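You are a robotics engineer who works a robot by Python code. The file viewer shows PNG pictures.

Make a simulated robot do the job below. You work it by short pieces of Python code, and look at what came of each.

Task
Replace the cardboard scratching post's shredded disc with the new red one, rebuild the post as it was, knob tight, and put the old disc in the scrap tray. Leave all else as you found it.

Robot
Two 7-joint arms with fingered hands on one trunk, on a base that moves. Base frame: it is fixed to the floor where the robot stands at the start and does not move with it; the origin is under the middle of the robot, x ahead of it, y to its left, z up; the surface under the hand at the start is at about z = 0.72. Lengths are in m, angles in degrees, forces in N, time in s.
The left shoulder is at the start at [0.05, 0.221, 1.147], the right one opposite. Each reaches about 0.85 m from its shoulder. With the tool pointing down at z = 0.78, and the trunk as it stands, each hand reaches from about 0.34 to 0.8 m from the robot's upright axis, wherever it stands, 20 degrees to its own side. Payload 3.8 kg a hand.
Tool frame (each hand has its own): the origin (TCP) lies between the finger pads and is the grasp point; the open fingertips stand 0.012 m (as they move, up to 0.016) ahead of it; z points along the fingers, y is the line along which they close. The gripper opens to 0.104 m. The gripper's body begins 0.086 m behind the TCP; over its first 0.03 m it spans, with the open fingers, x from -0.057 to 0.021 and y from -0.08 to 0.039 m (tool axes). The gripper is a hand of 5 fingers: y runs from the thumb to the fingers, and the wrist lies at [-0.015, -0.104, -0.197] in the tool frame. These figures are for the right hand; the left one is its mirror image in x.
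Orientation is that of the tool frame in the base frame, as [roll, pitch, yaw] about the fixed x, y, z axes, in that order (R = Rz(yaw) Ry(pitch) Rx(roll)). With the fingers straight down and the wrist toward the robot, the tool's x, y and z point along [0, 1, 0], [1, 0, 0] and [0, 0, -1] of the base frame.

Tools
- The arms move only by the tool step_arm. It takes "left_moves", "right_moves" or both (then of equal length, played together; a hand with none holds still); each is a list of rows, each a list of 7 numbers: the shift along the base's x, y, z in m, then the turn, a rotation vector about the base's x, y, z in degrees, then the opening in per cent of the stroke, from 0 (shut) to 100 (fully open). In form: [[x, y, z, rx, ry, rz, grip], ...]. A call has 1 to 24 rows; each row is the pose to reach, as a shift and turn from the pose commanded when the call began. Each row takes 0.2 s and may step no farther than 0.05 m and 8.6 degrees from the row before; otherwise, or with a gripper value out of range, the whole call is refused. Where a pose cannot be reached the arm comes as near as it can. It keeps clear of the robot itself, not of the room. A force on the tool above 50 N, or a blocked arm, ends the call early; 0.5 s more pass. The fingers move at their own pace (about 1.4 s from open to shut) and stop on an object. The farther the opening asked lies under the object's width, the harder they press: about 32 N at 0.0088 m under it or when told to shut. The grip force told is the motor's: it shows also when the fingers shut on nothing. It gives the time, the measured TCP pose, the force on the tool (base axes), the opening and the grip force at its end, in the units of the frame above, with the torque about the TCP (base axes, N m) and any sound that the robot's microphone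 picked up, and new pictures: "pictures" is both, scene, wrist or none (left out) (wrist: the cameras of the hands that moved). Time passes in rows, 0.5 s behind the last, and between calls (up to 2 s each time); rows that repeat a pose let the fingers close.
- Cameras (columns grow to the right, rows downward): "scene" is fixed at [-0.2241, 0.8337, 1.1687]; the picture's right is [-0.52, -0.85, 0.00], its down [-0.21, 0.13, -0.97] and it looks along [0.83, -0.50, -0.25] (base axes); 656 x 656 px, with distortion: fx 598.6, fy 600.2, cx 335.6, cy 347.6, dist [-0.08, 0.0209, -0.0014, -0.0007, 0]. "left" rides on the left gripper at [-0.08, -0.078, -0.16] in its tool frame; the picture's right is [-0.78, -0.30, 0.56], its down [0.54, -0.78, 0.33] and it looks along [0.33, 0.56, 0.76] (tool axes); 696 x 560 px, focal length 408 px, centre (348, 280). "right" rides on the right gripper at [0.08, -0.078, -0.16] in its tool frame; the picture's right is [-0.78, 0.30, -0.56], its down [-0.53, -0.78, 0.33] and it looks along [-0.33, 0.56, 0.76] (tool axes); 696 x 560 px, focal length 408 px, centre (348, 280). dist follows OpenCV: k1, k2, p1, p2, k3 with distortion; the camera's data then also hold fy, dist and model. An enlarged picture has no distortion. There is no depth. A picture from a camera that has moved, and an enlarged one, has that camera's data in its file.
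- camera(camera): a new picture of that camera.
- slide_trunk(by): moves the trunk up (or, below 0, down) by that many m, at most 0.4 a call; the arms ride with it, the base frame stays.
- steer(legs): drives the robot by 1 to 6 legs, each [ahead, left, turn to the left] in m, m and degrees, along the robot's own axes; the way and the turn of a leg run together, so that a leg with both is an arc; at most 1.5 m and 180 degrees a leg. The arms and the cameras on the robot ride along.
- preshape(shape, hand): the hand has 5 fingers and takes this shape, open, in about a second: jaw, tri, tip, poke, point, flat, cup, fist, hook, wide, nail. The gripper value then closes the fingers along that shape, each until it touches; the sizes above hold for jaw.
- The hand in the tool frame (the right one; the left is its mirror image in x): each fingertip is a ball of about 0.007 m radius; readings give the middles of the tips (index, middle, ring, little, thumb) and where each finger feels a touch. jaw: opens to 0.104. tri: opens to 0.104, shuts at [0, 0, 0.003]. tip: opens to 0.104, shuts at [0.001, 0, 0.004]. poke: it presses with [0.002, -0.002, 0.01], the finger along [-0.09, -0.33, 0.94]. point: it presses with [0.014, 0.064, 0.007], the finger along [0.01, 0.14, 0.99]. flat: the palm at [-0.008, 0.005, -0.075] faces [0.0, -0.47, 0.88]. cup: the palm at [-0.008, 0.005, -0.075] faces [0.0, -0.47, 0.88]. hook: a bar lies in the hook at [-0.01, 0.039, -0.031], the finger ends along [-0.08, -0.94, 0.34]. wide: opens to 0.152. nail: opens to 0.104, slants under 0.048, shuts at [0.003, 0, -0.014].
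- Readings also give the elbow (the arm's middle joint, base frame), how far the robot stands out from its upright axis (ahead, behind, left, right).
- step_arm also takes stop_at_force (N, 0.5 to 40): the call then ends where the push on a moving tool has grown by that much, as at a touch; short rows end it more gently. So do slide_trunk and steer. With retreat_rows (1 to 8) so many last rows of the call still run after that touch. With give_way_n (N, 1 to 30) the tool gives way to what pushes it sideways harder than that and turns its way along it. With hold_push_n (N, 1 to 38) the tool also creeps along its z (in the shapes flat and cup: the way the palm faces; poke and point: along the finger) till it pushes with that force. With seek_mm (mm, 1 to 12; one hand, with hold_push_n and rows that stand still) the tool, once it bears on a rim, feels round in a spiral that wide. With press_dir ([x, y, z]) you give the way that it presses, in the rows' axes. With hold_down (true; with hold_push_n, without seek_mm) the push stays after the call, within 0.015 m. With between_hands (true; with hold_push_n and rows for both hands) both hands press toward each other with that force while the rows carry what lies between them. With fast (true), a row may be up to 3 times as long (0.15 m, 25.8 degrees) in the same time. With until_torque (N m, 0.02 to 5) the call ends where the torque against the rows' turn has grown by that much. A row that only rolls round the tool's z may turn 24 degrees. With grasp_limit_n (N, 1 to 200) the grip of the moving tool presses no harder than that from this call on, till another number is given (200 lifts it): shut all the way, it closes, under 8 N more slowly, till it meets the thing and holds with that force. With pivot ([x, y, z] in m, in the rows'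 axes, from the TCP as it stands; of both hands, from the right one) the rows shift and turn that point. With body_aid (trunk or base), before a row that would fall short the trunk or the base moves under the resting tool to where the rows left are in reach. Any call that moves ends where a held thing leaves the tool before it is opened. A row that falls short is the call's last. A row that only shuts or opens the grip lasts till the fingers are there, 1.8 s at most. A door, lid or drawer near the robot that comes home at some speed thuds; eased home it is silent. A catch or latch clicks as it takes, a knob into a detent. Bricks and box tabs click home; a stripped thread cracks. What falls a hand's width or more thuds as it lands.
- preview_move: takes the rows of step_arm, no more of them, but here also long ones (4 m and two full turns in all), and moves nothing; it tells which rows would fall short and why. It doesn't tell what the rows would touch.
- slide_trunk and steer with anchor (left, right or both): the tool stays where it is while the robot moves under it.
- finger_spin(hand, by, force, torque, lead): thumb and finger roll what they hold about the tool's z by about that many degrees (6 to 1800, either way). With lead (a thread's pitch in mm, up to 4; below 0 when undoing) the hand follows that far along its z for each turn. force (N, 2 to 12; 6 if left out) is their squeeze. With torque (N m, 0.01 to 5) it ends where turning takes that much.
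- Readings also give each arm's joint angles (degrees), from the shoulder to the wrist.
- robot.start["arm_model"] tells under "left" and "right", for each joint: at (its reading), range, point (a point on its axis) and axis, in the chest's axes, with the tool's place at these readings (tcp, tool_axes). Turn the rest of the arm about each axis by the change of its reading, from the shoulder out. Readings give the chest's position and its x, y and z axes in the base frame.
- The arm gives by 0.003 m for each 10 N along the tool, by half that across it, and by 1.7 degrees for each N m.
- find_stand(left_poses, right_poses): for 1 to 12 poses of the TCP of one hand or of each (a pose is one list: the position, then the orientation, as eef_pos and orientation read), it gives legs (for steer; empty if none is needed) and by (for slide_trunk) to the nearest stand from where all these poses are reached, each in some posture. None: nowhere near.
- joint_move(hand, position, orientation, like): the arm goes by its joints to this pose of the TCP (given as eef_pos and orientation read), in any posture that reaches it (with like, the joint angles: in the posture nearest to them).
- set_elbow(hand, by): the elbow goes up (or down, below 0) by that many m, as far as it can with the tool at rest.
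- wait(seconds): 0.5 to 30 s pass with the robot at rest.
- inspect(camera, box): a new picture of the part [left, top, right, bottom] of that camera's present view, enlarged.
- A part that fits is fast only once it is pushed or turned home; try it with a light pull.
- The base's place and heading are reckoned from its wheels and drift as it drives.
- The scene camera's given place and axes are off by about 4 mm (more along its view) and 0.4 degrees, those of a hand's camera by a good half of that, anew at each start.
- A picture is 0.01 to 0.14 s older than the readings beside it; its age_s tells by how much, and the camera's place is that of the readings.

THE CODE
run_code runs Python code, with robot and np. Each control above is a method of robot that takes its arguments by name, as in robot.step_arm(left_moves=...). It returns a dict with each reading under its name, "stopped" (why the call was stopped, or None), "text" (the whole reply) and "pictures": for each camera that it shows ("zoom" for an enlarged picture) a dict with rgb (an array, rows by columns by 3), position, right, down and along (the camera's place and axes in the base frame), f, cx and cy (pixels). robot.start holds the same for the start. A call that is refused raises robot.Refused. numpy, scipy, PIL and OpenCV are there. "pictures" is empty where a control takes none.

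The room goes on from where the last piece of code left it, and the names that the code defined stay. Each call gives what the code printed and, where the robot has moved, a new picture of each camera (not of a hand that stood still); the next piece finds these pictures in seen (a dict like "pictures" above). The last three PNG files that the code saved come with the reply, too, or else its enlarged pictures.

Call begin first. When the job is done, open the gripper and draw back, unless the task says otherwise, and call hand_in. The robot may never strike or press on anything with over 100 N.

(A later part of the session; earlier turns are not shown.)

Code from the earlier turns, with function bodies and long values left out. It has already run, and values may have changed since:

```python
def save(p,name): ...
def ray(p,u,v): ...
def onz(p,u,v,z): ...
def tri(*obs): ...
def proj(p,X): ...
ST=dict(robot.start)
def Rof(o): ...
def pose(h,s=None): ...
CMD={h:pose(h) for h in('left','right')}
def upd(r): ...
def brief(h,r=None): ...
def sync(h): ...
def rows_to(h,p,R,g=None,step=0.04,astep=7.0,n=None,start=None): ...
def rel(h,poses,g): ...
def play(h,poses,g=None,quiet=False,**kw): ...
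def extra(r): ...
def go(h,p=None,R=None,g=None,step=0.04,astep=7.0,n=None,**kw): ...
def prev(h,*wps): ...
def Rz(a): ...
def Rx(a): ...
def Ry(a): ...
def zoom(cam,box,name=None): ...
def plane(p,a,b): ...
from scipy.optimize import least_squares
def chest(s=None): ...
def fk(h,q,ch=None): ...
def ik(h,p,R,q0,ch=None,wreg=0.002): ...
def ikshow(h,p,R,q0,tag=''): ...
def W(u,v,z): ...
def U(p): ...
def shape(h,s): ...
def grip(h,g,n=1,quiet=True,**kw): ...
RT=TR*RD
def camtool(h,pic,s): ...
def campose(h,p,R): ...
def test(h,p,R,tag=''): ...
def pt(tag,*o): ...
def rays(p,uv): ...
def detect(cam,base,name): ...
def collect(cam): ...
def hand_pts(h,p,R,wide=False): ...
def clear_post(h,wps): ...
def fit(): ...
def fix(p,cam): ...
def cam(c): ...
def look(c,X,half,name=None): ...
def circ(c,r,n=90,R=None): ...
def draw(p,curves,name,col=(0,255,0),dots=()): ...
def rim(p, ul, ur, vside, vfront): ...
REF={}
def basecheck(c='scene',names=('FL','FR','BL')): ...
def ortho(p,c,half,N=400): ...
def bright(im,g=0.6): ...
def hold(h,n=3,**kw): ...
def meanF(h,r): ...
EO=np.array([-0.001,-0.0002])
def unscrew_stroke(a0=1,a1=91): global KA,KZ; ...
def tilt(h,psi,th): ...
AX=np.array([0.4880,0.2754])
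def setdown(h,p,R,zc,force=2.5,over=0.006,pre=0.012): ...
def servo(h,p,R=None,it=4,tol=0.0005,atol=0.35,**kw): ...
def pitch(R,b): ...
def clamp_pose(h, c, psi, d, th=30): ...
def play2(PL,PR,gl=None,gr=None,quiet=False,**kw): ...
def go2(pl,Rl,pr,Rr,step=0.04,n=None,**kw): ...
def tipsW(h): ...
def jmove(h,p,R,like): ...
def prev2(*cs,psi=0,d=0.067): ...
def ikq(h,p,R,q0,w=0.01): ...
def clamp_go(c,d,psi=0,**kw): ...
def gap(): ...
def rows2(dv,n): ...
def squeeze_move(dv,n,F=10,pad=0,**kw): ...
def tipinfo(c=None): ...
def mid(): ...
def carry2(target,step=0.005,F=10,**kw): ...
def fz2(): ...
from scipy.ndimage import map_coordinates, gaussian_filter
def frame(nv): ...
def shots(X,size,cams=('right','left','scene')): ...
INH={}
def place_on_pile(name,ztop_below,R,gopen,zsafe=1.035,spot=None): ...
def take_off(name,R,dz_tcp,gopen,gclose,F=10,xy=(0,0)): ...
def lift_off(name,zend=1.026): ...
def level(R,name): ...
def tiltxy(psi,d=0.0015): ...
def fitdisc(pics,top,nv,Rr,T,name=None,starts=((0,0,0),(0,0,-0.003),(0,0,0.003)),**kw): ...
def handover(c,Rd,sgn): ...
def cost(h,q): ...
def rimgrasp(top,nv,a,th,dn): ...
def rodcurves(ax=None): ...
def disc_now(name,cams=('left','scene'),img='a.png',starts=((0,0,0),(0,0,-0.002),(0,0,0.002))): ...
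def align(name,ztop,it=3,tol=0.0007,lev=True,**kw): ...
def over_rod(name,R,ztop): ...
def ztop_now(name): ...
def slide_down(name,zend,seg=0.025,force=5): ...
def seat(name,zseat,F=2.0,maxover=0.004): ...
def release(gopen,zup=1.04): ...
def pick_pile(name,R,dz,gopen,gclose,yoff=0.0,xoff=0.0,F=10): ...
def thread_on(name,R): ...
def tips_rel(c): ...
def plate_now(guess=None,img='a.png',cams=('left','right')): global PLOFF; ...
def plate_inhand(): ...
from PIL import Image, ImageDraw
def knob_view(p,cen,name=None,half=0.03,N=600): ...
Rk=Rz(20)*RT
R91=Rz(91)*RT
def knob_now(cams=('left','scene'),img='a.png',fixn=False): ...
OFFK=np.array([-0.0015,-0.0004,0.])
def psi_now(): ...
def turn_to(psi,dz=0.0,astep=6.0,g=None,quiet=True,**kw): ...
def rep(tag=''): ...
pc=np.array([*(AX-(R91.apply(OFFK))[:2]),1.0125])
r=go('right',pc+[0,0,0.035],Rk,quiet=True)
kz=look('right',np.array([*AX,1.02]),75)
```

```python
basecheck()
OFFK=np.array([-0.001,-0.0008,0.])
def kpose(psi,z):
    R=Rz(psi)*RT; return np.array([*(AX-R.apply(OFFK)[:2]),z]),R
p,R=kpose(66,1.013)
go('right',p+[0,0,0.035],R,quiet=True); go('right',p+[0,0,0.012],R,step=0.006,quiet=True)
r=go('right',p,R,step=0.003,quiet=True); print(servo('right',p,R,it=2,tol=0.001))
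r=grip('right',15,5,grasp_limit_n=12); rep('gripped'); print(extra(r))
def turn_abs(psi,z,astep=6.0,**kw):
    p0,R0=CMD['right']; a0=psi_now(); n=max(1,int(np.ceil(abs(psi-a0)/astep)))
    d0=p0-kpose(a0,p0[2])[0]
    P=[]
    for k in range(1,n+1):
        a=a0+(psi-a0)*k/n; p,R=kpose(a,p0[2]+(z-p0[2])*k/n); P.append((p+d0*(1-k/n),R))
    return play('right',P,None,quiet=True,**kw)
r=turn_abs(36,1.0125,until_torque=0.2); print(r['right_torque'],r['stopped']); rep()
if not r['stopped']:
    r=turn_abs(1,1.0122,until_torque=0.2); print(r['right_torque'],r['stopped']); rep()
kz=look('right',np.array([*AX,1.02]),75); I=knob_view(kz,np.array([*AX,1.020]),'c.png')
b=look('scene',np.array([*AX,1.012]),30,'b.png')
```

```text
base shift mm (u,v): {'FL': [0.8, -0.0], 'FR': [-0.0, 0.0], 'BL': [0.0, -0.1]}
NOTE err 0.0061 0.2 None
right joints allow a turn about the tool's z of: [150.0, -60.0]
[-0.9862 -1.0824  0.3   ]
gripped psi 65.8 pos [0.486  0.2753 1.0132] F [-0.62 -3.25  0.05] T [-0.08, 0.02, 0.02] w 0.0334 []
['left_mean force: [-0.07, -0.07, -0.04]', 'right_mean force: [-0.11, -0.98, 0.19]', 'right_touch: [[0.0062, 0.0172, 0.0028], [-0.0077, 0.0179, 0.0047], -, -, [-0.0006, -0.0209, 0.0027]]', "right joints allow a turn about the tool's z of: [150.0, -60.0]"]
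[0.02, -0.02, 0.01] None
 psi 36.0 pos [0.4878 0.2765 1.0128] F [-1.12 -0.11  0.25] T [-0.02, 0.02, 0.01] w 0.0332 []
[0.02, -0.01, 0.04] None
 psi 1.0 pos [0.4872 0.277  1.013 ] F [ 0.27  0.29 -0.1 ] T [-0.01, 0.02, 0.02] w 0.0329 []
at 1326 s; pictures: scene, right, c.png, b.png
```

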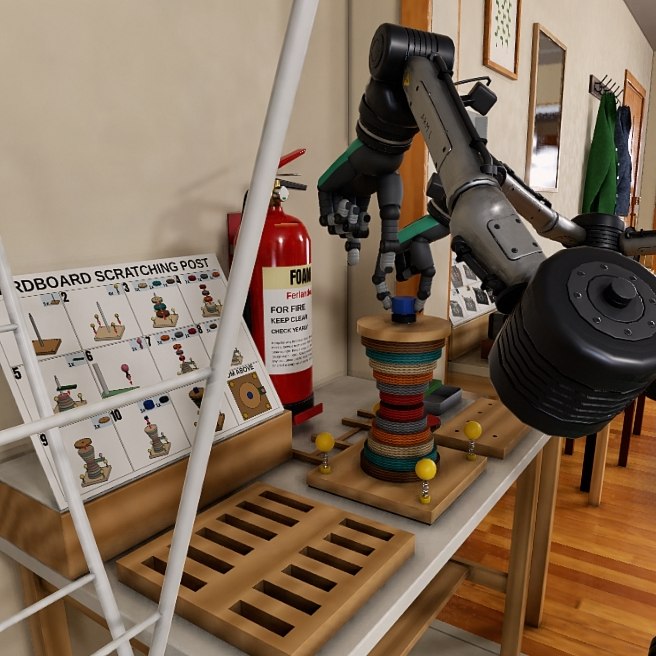

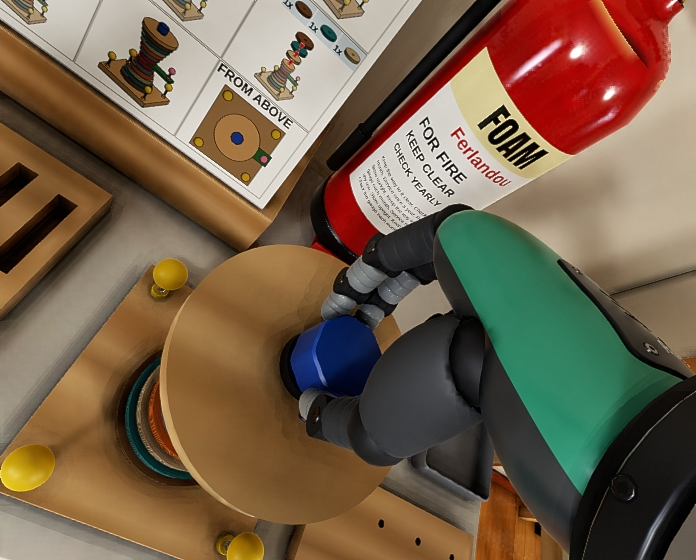

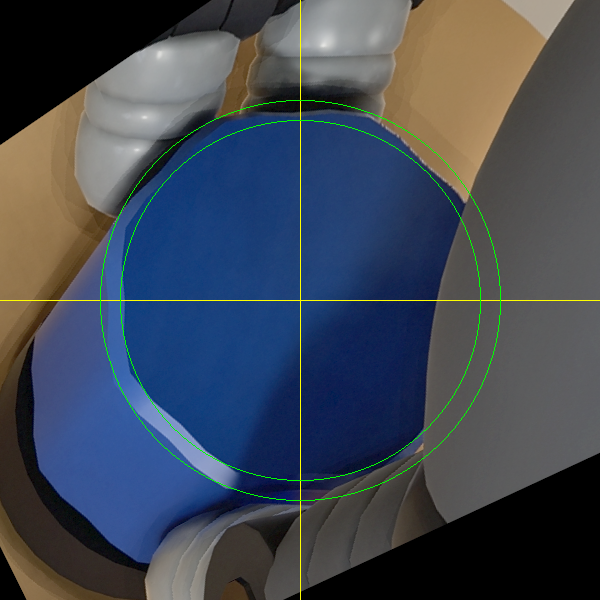

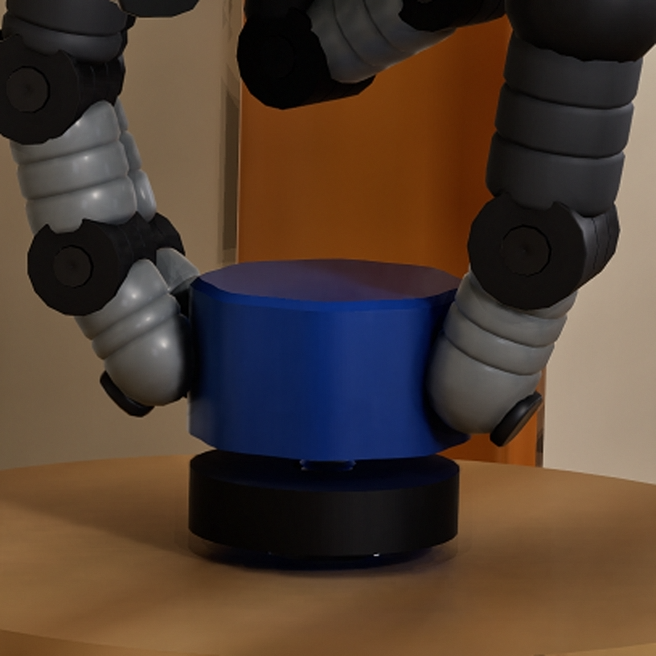

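```python
TURNED=63.0
def ktop(img=None):
    c,nn=fitdisc(shots(np.array([*AX,1.007]),0.024,cams=('left','scene')),np.array([*AX,1.020-TURNED/360*0.00125]),[0,0,1],0.0191,0.0215,name=img,rh=0,starts=((0,0,0),))
    return c
def stroke(a0=91,a1=1,tq=0.15,F=12,gc=15):
    global TURNED
    z=1.0128-TURNED/360*0.00125
    grip('right',54,2)
    r=turn_abs(a0,z,astep=7.5)
    p,R=kpose(a0,z); e=servo('right',p,R,it=1,tol=0.0015,atol=0.8)
    grip('right',gc,4,grasp_limit_n=F); r=hold('right'); f0=meanF('right',r); w=r['right_grip_width']
    s=psi_now(); r=turn_abs(a1,z-(a0-a1)/360*0.00125,until_torque=tq); st=r['stopped']; T=r['right_torque']
    pm,Rm=pose('right'); a=(Rm*RT.inv()).as_euler('xyz',degrees=True)[2]; TURNED+=s-a
    r=hold('right'); print('turned %.0f'%TURNED,'psi %.1f'%a,'F0',f0,'w',w,'F1',meanF('right',r),'T',T,r['right_torque'],'z %.4f'%pm[2],'STOP' if st else '',[l for l in extra(r) if 'touch' not in l and 'mean' not in l and 'allow' not in l])
    return not st
for i in range(4):
    if not stroke(): break
c=ktop('a.png'); b=look('scene',np.array([*AX,1.012]),30,'b.png')
```

```text
turned 153 psi 0.9 F0 [-0.56 -0.25 -0.02] w 0.0339 F1 [ 2.12 -0.79 -0.91] T [-0.03, -0.02, 0.03] [0.0, -0.02, 0.01] z 1.0112  []
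turned 243 psi 1.1 F0 [ 0.86 -1.9  -0.22] w 0.0343 F1 [ 1.31 -2.39  0.39] T [-0.01, -0.06, 0.07] [-0.02, -0.06, 0.01] z 1.0107  []
turned 333 psi 1.1 F0 [ 0.76 -1.34 -0.09] w 0.0343 F1 [2.08 0.43 0.03] T [0.03, -0.03, 0.02] [0.03, -0.01, 0.04] z 1.0126  []
turned 423 psi 1.2 F0 [ 1.36 -1.68  0.04] w 0.0322 F1 [ 2.01 -1.92  0.11] T [0.02, 0.0, 0.05] [-0.01, 0.01, 0.08] z 1.0124  []
disc top uvz [0.5593 0.0423 1.0183] rel axis mm [ 0.7 -1. ] tilt(u,v) deg [-0.4  0.6] inl 179/217
at 1374 s; pictures: scene, a.png, b.png
```

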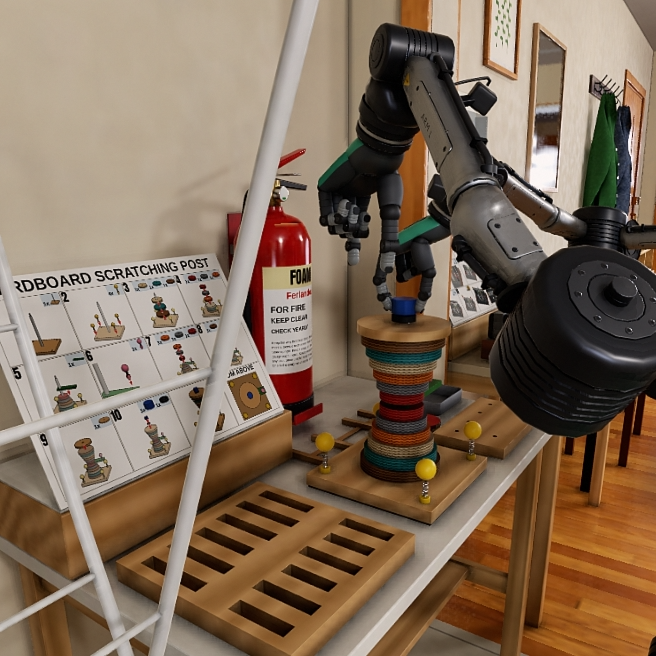

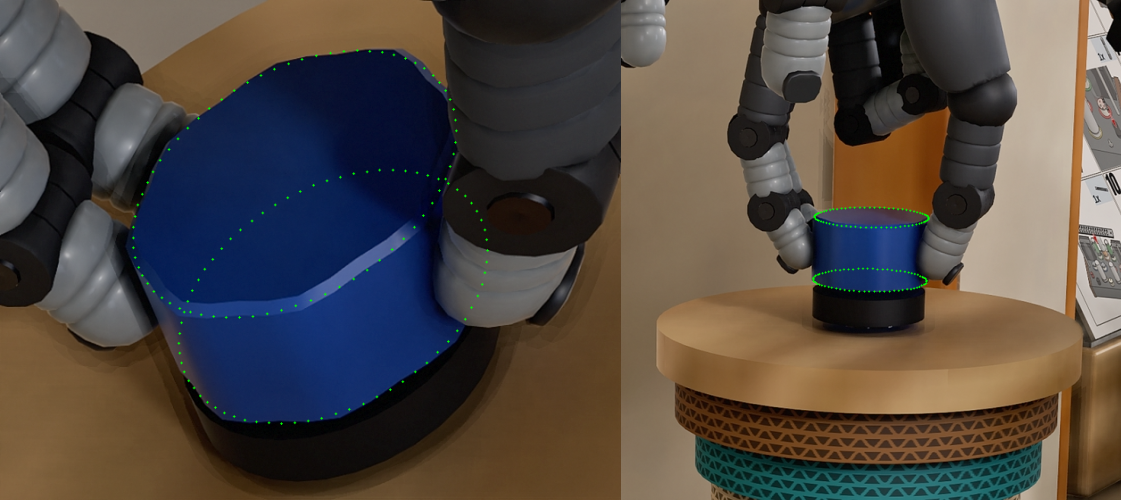

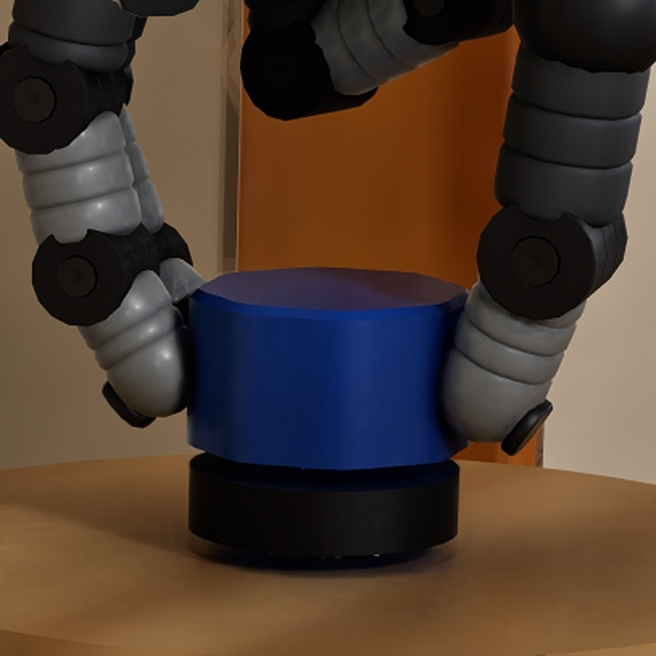

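```python
for i in range(8):
    if not stroke(): break
c=ktop('a.png'); b=look('scene',np.array([*AX,1.012]),30,'b.png')
kz=look('right',np.array([*AX,1.016]),75); I=knob_view(kz,np.array([*AX,c[2]]),'c.png')
```

```text
turned 513 psi 1.1 F0 [ 0.86 -2.23 -0.1 ] w 0.033 F1 [-0.29 -0.22 -0.16] T [0.0, -0.04, 0.03] [-0.01, -0.02, -0.01] z 1.0124  []
turned 603 psi 1.1 F0 [ 0.77 -1.06 -0.34] w 0.0322 F1 [ 0.76 -2.36 -0.68] T [0.03, -0.03, 0.05] [-0.01, 0.02, -0.02] z 1.0106  []
turned 692 psi 1.1 F0 [ 1.76 -1.66 -0.11] w 0.0325 F1 [ 1.55 -2.03  0.05] T [0.0, -0.07, 0.03] [-0.02, -0.03, 0.03] z 1.0105  []
turned 782 psi 1.0 F0 [ 0.78 -1.9   0.  ] w 0.0329 F1 [ 1.56 -2.91 -0.19] T [0.04, -0.07, 0.02] [-0.01, -0.02, 0.01] z 1.0109  []
turned 872 psi 1.1 F0 [ 0.66 -0.39 -0.06] w 0.0328 F1 [ 1.74 -0.67 -2.46] T [0.0, 0.01, 0.06] [-0.02, -0.03, 0.02] z 1.0088  []
turned 962 psi 1.0 F0 [-0.31 -1.39 -0.3 ] w 0.0332 F1 [ 0.92  1.89 -0.35] T [0.02, -0.02, 0.03] [0.01, -0.05, 0.04] z 1.0096  []
turned 1052 psi 1.0 F0 [-0.27 -0.22  0.26] w 0.0314 F1 [1.52 2.7  0.38] T [0.01, -0.05, 0.07] [0.02, -0.03, 0.07] z 1.0095  []
turned 1142 psi 0.9 F0 [ 0.84 -0.7  -0.11] w 0.032 F1 [-0.64 -1.19 -0.1 ] T [0.01, 0.02, 0.04] [0.0, 0.0, 0.01] z 1.0082  []
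disc top uvz [0.5592 0.0424 1.0158] rel axis mm [ 0.6 -1. ] tilt(u,v) deg [-0.4  0.6] inl 173/213
at 1467 s; pictures: scene, a.png, b.png, c.png
```

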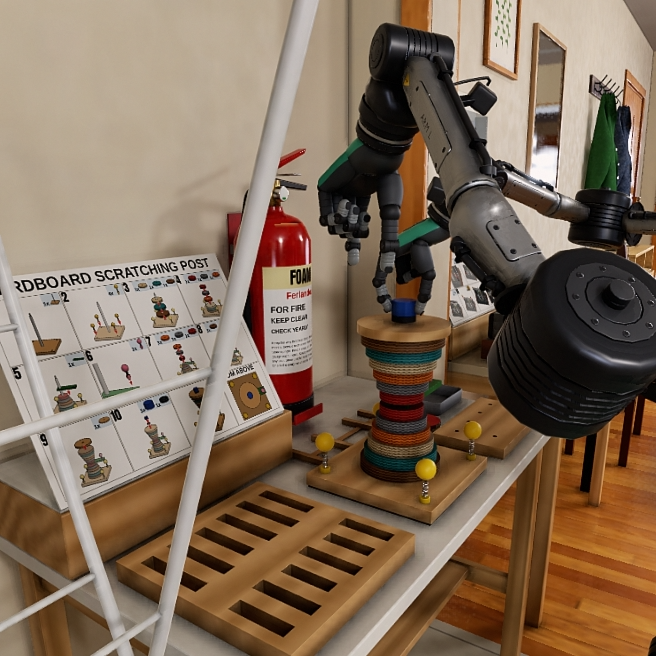

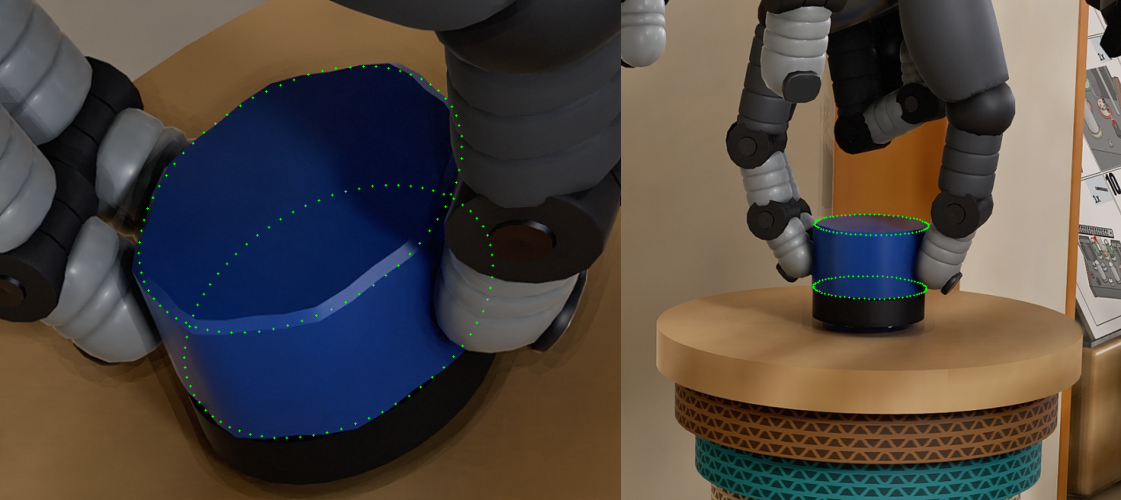

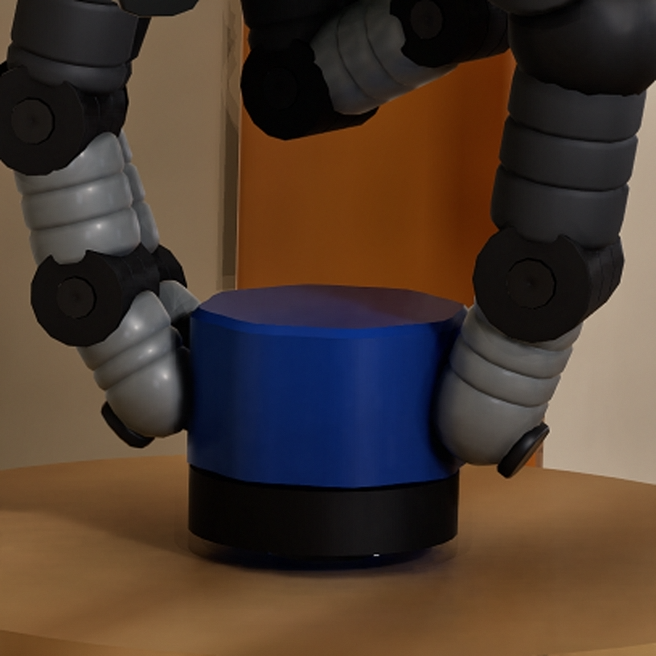

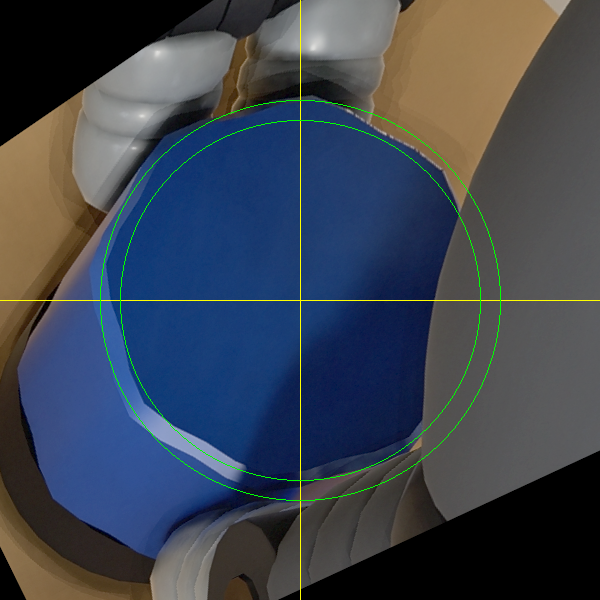

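```python
print(ST['right_joint angles'],U(ST['right_elbow']))
ok=stroke(63,1,tq=0.12)
print(ST['right_joint angles'],U(ST['right_elbow']))
if ok: ok=stroke(91,1,tq=0.12)
if ok: ok=stroke(91,1,tq=0.12)
print(ST['right_joint angles'],U(ST['right_elbow']))
b=look('scene',np.array([*AX,1.012]),30,'b.png')
kz=look('right',np.array([*AX,1.016]),75); I=knob_view(kz,np.array([*AX,1.0155]),'c.png')
```

```text
[99.6, 16.1, -77.8, 91.6, 54.9, -90.6, 70.2] [ 0.3428 -0.2746  1.137 ]
turned 1204 psi 1.0 F0 [-0.73  0.    0.04] w 0.0331 F1 [ 0.49  0.95 -2.47] T [-0.01, -0.02, 0.0] [0.02, -0.04, 0.04] z 1.0080  []
[100.0, 16.3, -78.6, 91.8, 55.4, -89.9, 70.8] [ 0.3419 -0.2741  1.1372]
turned 1295 psi 0.9 F0 [ 0.13 -0.4  -0.01] w 0.0316 F1 [1.98 1.02 0.15] T [0.0, -0.07, 0.09] [0.03, -0.06, 0.03] z 1.0091  []
turned 1384 psi 1.1 F0 [-0.38 -1.66  0.12] w 0.0335 F1 [ 0.81  3.04 -0.26] T [0.02, -0.07, 0.05] [0.01, -0.08, 0.06] z 1.0078  []
[101.8, 16.6, -80.8, 91.5, 57.3, -88.6, 71.4] [ 0.3426 -0.2777  1.1459]
at 1502 s; pictures: scene, b.png, c.png
```

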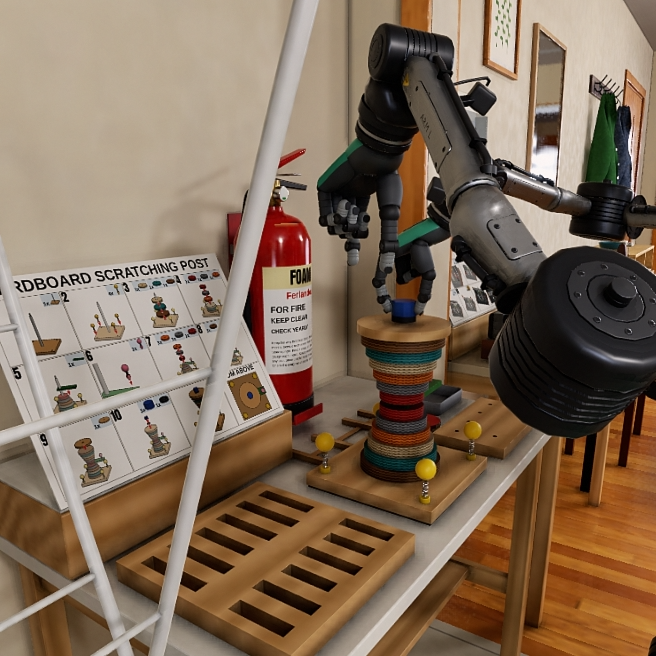

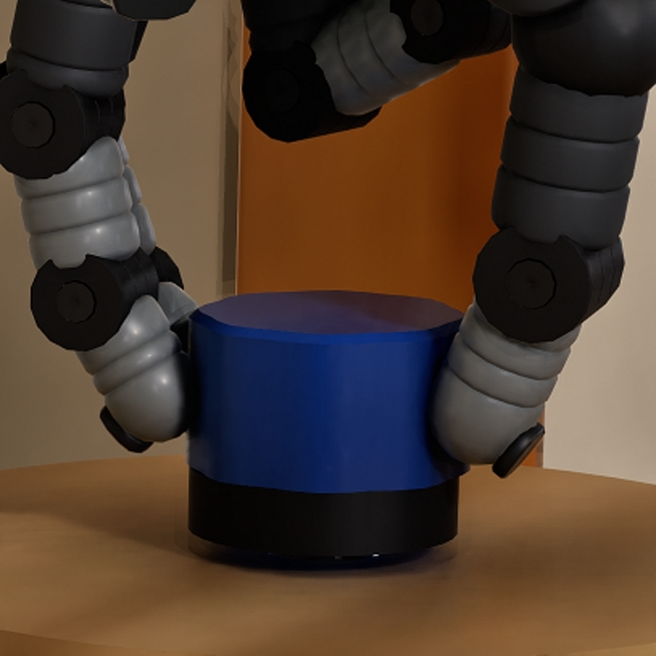

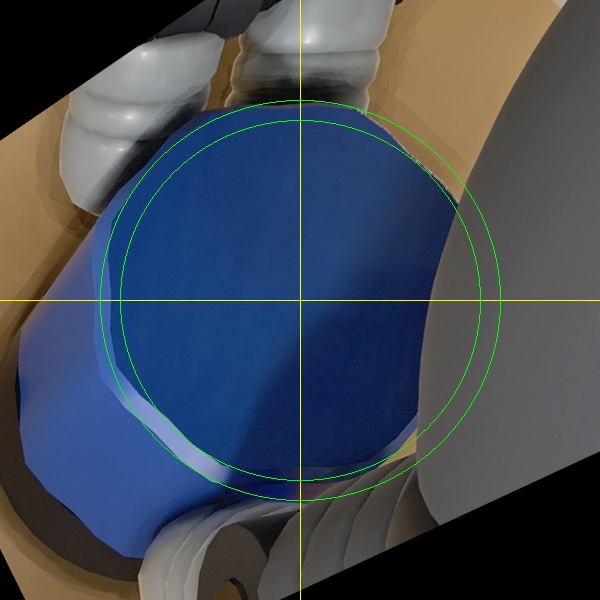

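```python
ok=stroke(91,1,tq=0.12,F=16)
print(ST['right_joint angles'],U(ST['right_elbow']))
b=look('scene',np.array([*AX,1.012]),30,'b.png')
kz=look('right',np.array([*AX,1.016]),75); I=knob_view(kz,np.array([*AX,1.0152]),'c.png')
```

```text
NOTE err 0.0028 64.0 stopped in row 5 (right hand): the torque grew by the amount asked; the commanded pose is now the measured one
right_touch: [[0.007, 0.0171, 0.0031], [-0.0084, 0.018, 0.0037], -, -, [-0.0015, -0.0194, 0.003]]
right joints allow a turn about the tool's z of: [150.0, -70.0]
stopped in row 5 (right hand): the torque grew by the amount asked; the commanded pose is now the measured one
turned 1410 psi 65.0 F0 [ 0.16 -2.51 -0.08] w 0.0324 F1 [-0.94 -0.28  0.11] T [0.04, 0.01, 0.12] [0.06, 0.01, 0.12] z 1.0085 STOP []
[94.5, 23.1, -71.3, 83.2, 87.8, -69.2, -6.7] [ 0.3338 -0.3113  1.1162]
at 1512 s; pictures: scene, right, b.png, c.png
```

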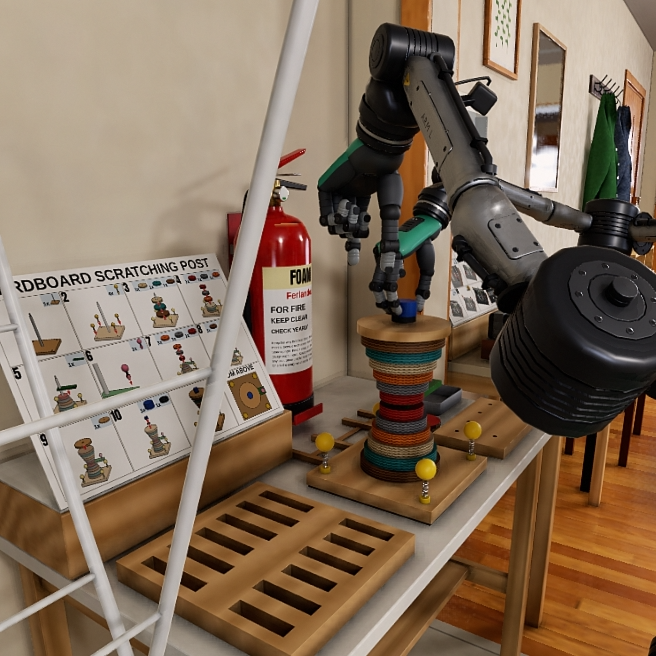

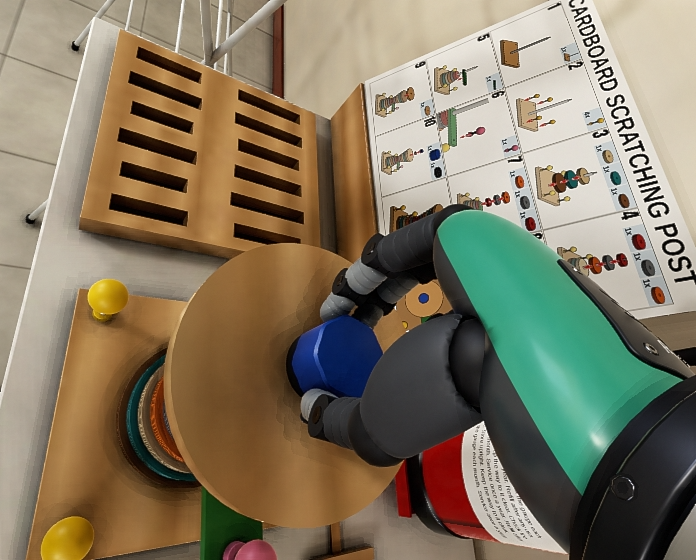

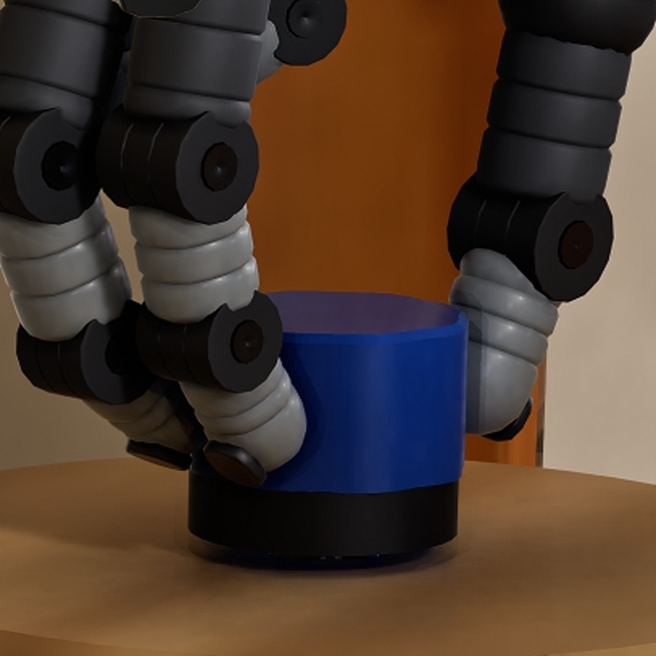

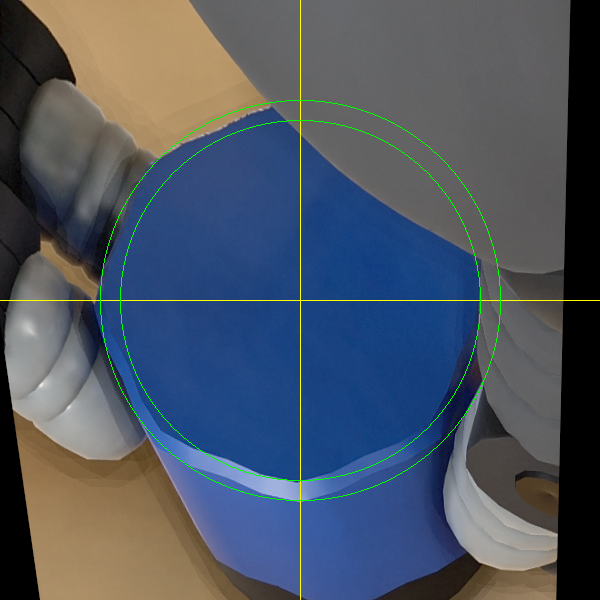

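```python
r=grip('right',12,4,grasp_limit_n=200); r=rep('full grip'); print(r['right_finger_force'],extra(r))
def meanT(n=3):
    T=[]
    for i in range(n):
        r=upd(robot.wait(seconds=0.5)); T.append(r['right_torque'][2])
    return np.mean(T),r
LOG=[]
def tstep(d=6):
    p0,R0=CMD['right']; a=psi_now()-d; R=Rz(a)*RT
    f=meanF('right',ST); corr=np.clip(f*0.00012,-0.0005,0.0005)*[1,1,0] if np.linalg.norm(f[:2])>2.5 else np.zeros(3)
    r=play('right',[(p0+(R0.apply(OFFK)-R.apply(OFFK))*[1,1,0]+corr,R)],None,quiet=True)
    ex=[l for l in extra(r) if 'touch' not in l and 'mean' not in l and 'allow' not in l]
    T,r=meanT(2); pm,Rm=pose('right'); am=(Rm*RT.inv()).as_euler('xyz',degrees=True)[2]
    print('psi %.1f'%am,'T %.3f'%T,'F',meanF('right',r),'w',r['right_grip_width'],'gf',r['right_finger_force'],ex); LOG.append((am,T)); return T
for i in range(8):
    T=tstep(6)
    if T>0.42: break
kz=look('right',np.array([*AX,1.016]),75); I=knob_view(kz,np.array([*AX,1.0152]),'c.png')
```

```text
full grip psi 65.0 pos [0.4857 0.276  1.0086] F [-0.21 -0.19  0.64] T [0.02, 0.0, 0.17] w 0.0264 []
31.7 ['left_mean force: [0.04, -0.2, -0.09]', 'right_mean force: [-0.21, -0.19, 0.64]', 'right_touch: [[0.0055, 0.0171, 0.0032], [-0.0089, 0.0177, 0.004], -, -, [0.0001, -0.0195, 0.003]]', "right joints allow a turn about the tool's z of: [150.0, -70.0]"]
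psi 59.4 T 0.110 F [-0.46 -0.42  0.23] w 0.0256 gf 32.7 []
psi 53.1 T 0.250 F [-2.81  1.29  0.15] w 0.0258 gf 32.3 []
psi 47.0 T 0.260 F [-2.52  1.21  0.03] w 0.0258 gf 32.1 []
psi 40.9 T 0.195 F [1.62 1.28 1.63] w 0.0247 gf 32.4 []
psi 35.2 T 0.345 F [2.08 2.77 1.04] w 0.0261 gf 32.5 []
psi 29.4 T 0.400 F [2.79 1.34 1.04] w 0.0259 gf 32.4 []
psi 23.7 T 0.470 F [2.55 2.31 2.1 ] w 0.0261 gf 32.2 []
at 1524 s; pictures: scene, right, c.png
```

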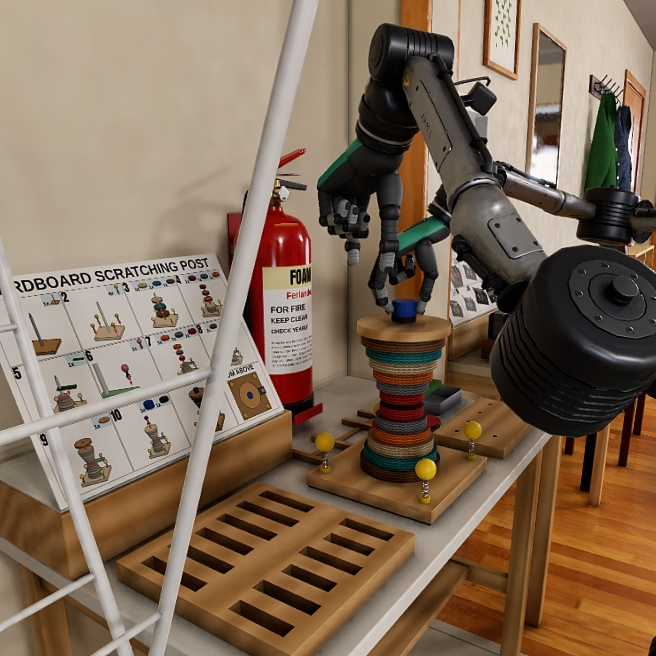

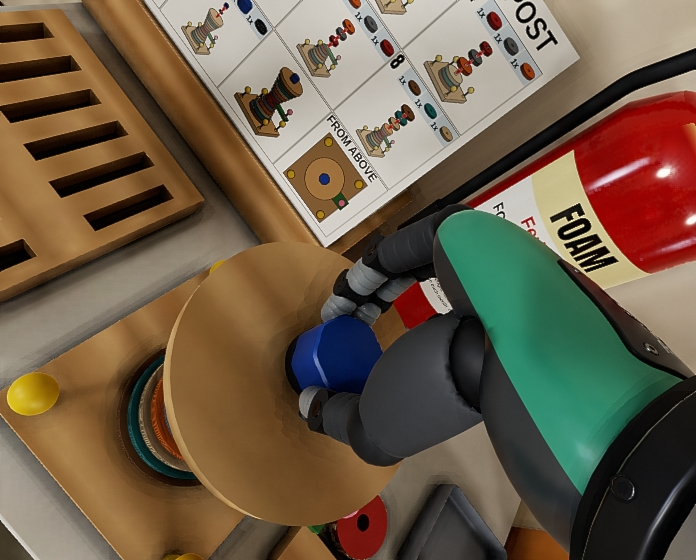

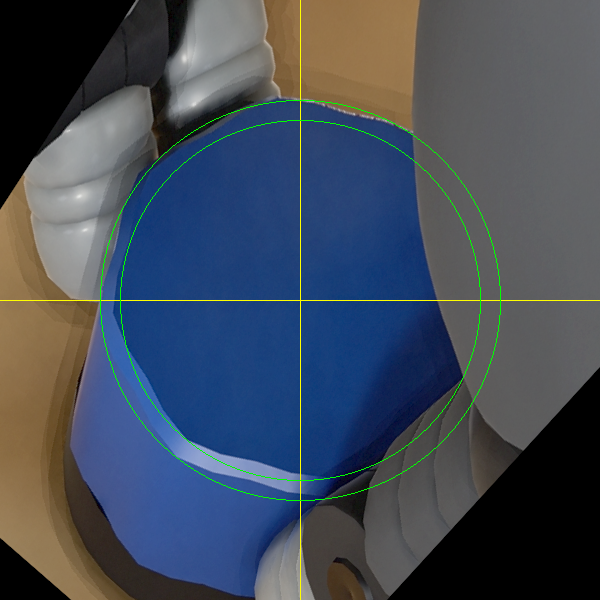

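```python
ims=[]
for i in range(5):
    T=tstep(3)
    kz=look('right',np.array([*AX,1.016]),75); ims.append(np.asarray(knob_view(kz,np.array([*AX,1.0152]),N=400)))
    if T>0.60: break
Image.fromarray(np.hstack(ims)).save('c.png'); basecheck()
```

```text
psi 20.7 T 0.485 F [1.2  2.33 0.23] w 0.0261 gf 32.1 []
psi 17.7 T 0.515 F [-0.11 -0.35  1.09] w 0.0256 gf 32.7 []
psi 14.6 T 0.470 F [ 1.92 -1.19  1.65] w 0.0258 gf 32.1 []
psi 11.9 T 0.530 F [ 1.94 -1.31  1.12] w 0.0256 gf 32.1 []
psi 8.8 T 0.510 F [1.   1.9  1.59] w 0.0255 gf 31.9 []
base shift mm (u,v): {'FL': [0.8, 0.1], 'FR': [-0.2, 0.4], 'BL': [0.0, -0.0]}
at 1532 s; pictures: scene, right, c.png
```

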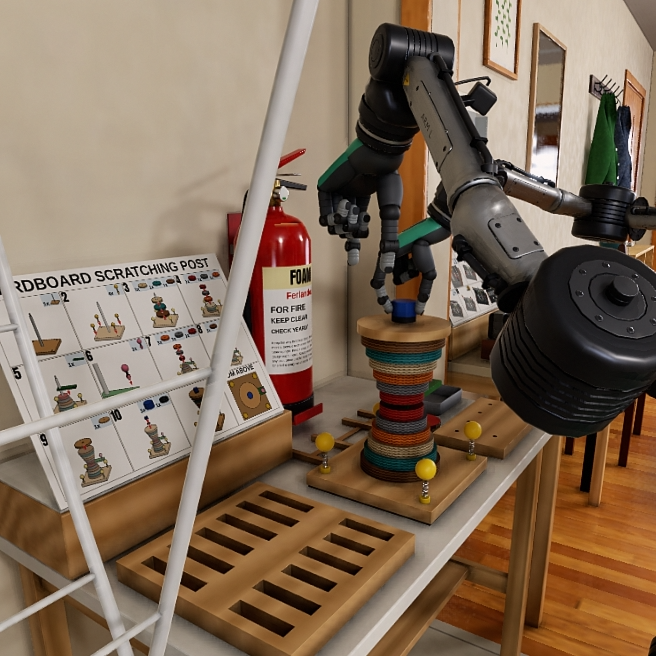

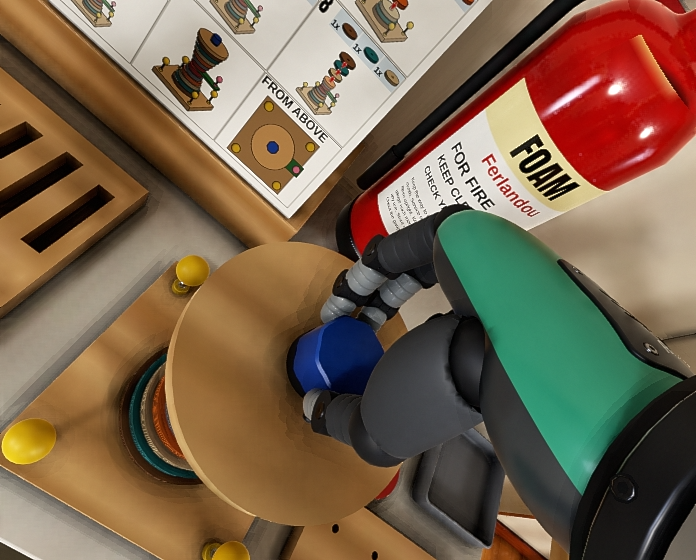

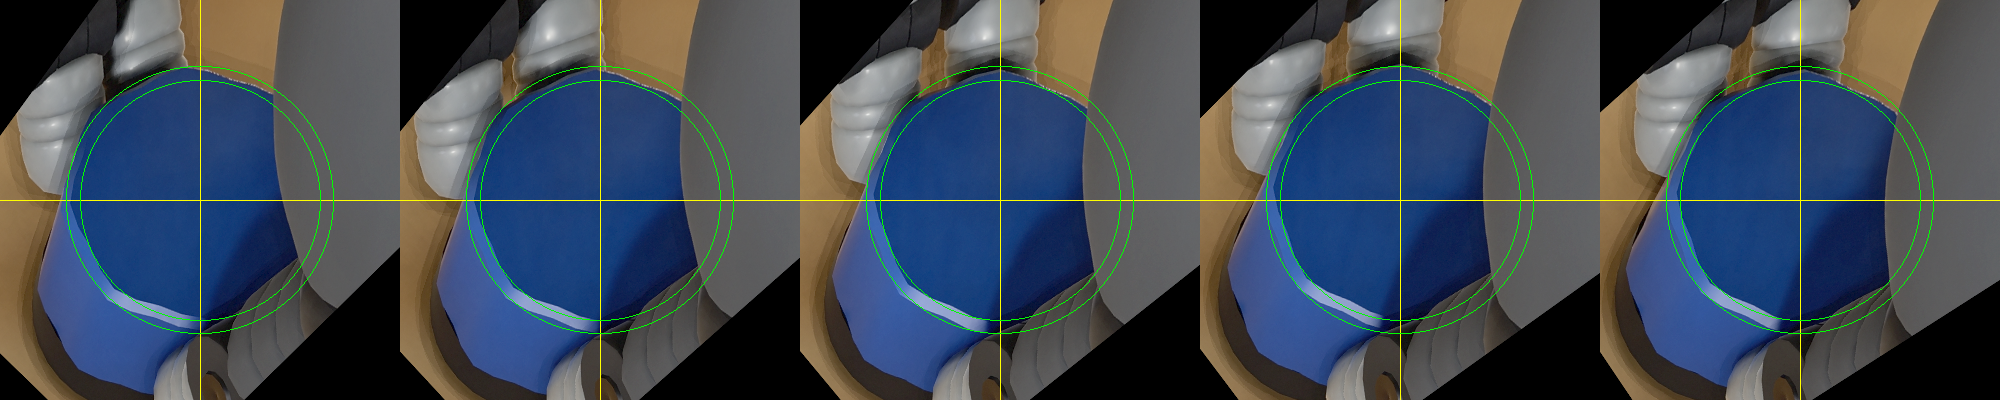

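```python
r=play('right',[(CMD['right'][0],Rz(psi_now()+1.0)*RT)],None,quiet=True)
r=grip('right',55,4); rep('open')
p,R=kpose(20,1.045)
go('right',[*CMD['right'][0][:2],1.045],step=0.006,quiet=True); go('right',p,R,quiet=True)
def knob_angle(cams=('right','left'),z=1.0145):
    out=[]
    for cm in cams:
        pz=look(cm,np.array([*AX,z]),60); N=600; half=0.03
        im=ortho(pz,np.array([*AX,z]),half,N).astype(float)
        bl=gaussian_filter((im[...,2]-im[...,0])/(im.sum(2)+30),1.0)
        d=U(np.array([*AX,z])-np.array(pz['position'])); a0=np.arctan2(d[1],d[0])
        th=a0+np.radians(np.linspace(-78,78,160)); rs=np.linspace(0.015,0.024,181); s=N/(2*half)
        V=map_coordinates(bl,[N/2-0.5-np.outer(np.cos(th),rs)*s,N/2-0.5-np.outer(np.sin(th),rs)*s],order=1)
        G=-np.gradient(V,axis=1); rr_=rs[np.argmax(G,1)]
        A=np.c_[np.ones_like(th),np.cos(th),np.sin(th),np.cos(8*th),np.sin(8*th)]
        x=least_squares(lambda x:(A@x-rr_)/0.0002,np.array([0.019,0,0,0,0]),loss='cauchy',x_scale=0.001).x
        out.append((round(float(np.degrees(np.arctan2(x[4],x[3]))/8),1),round(float(np.hypot(x[3],x[4])*1000),2)))
    return out
print('vertex angle',knob_angle())
c=ktop('a.png')
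print(REF.keys())
b=look('scene',np.array([*AX,1.012]),30,'b.png')
kz=look('right',np.array([*AX,1.016]),75); I=knob_view(kz,np.array([*AX,1.0152]),'c.png')
```

```text
open psi 9.0 pos [0.4872 0.2779 1.0088] F [-0.15  0.22 -0.23] T [-0.02, -0.02, 0.02] w 0.0566 []
vertex angle [(-0.9, 0.41), (-2.7, 0.35)]
disc top uvz [0.5595 0.0417 1.0147] rel axis mm [ 0.8 -1.6] tilt(u,v) deg [-0.4  0.7] inl 191/227
dict_keys(['scene_base', 'scene_post', 'scene_mid'])
at 1538 s; pictures: scene, right, a.png, b.png, c.png
```

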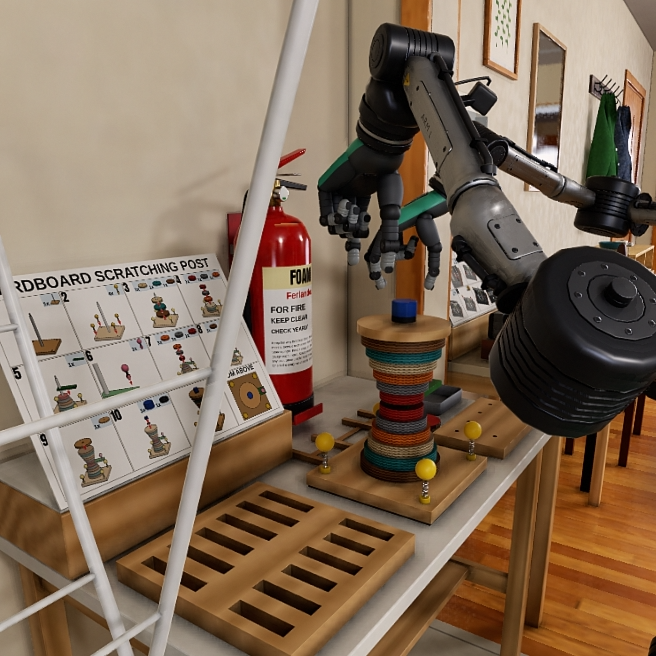

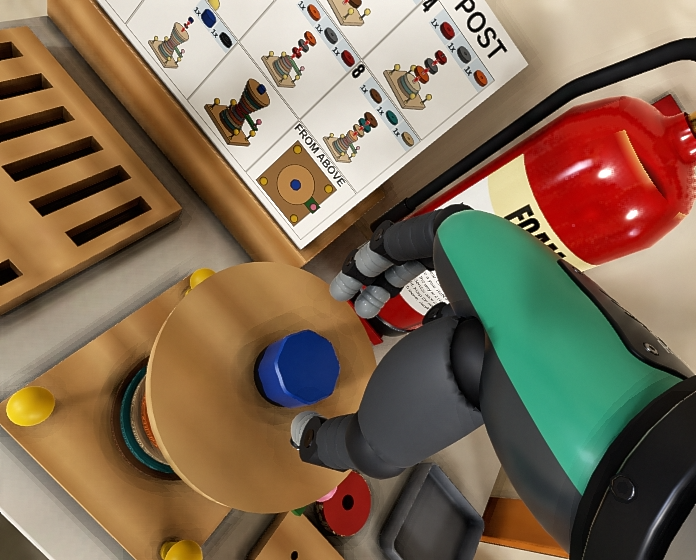

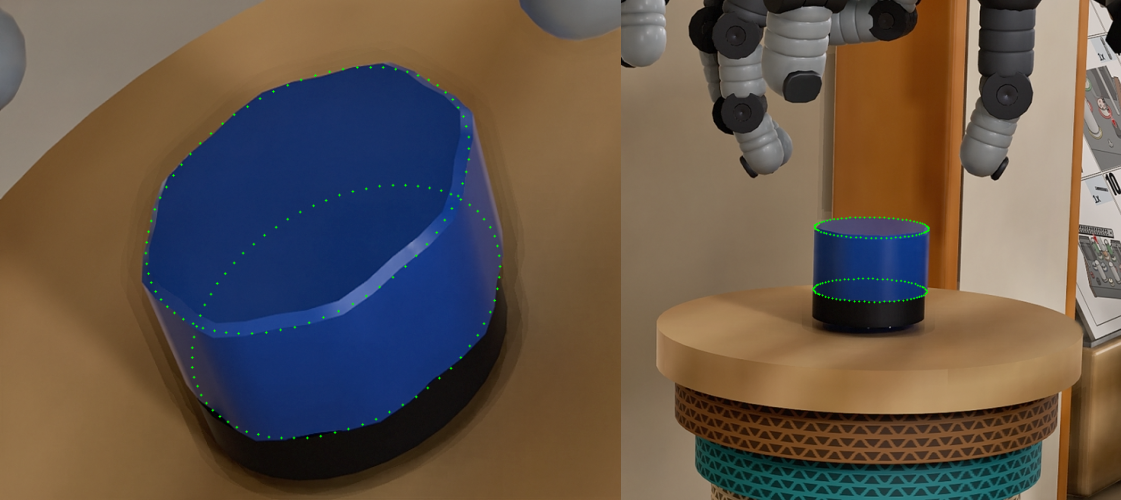

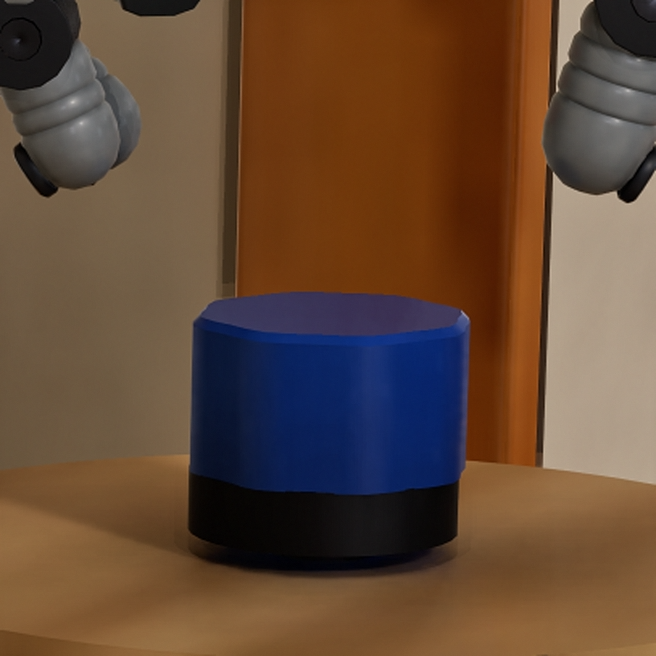

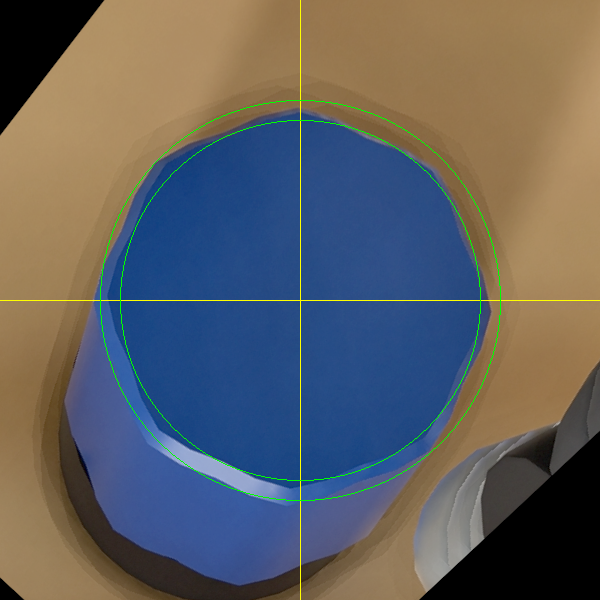

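```python
p,R=kpose(66,1.008)
go('right',p+[0,0,0.035],R,quiet=True); go('right',p+[0,0,0.012],R,step=0.006,quiet=True)
r=go('right',p,R,step=0.003,quiet=True); print(servo('right',p,R,it=2,tol=0.001))
r=grip('right',12,6,grasp_limit_n=200); rep('gripped')
for i in range(5):
    T=tstep(3)
    if T>0.60: break
r=play('right',[(CMD['right'][0],Rz(psi_now()+1.5)*RT)],None,quiet=True)
r=grip('right',55,4); rep('open')
p,R=kpose(20,1.045)
go('right',[*CMD['right'][0][:2],1.045],step=0.006,quiet=True); go('right',p,R,quiet=True)
print('vertex angle',knob_angle()); basecheck()
kz=look('right',np.array([*AX,1.016]),75); I=knob_view(kz,np.array([*AX,1.0152]),'c.png')
```

```text
[0.3138 0.1176 0.5   ]
gripped psi 66.0 pos [0.487  0.2761 1.0082] F [-0.7  -2.53 -0.31] T [-0.06, -0.02, -0.04] w 0.0278 []
psi 63.1 T 0.095 F [-1.1  -1.19  0.67] w 0.0272 gf 32.6 []
psi 60.3 T 0.310 F [-0.56 -0.11  1.28] w 0.0271 gf 31.8 []
psi 57.8 T 0.450 F [-1.78 -0.01 -0.17] w 0.0256 gf 32.4 []
psi 55.2 T 0.550 F [-2.31  0.97  0.06] w 0.0255 gf 32.4 []
psi 52.1 T 0.580 F [-0.78 -0.03  0.26] w 0.0255 gf 32.2 []
open psi 52.5 pos [0.4868 0.2765 1.0067] F [ 0.24 -0.39  0.3 ] T [-0.01, 0.01, 0.0] w 0.0571 []
vertex angle [(-9.4, 0.39), (-7.4, 0.36)]
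base shift mm (u,v): {'FL': [0.9, 0.2], 'FR': [-0.1, 0.2], 'BL': [0.0, -0.0]}
at 1560 s; pictures: scene, c.png
```

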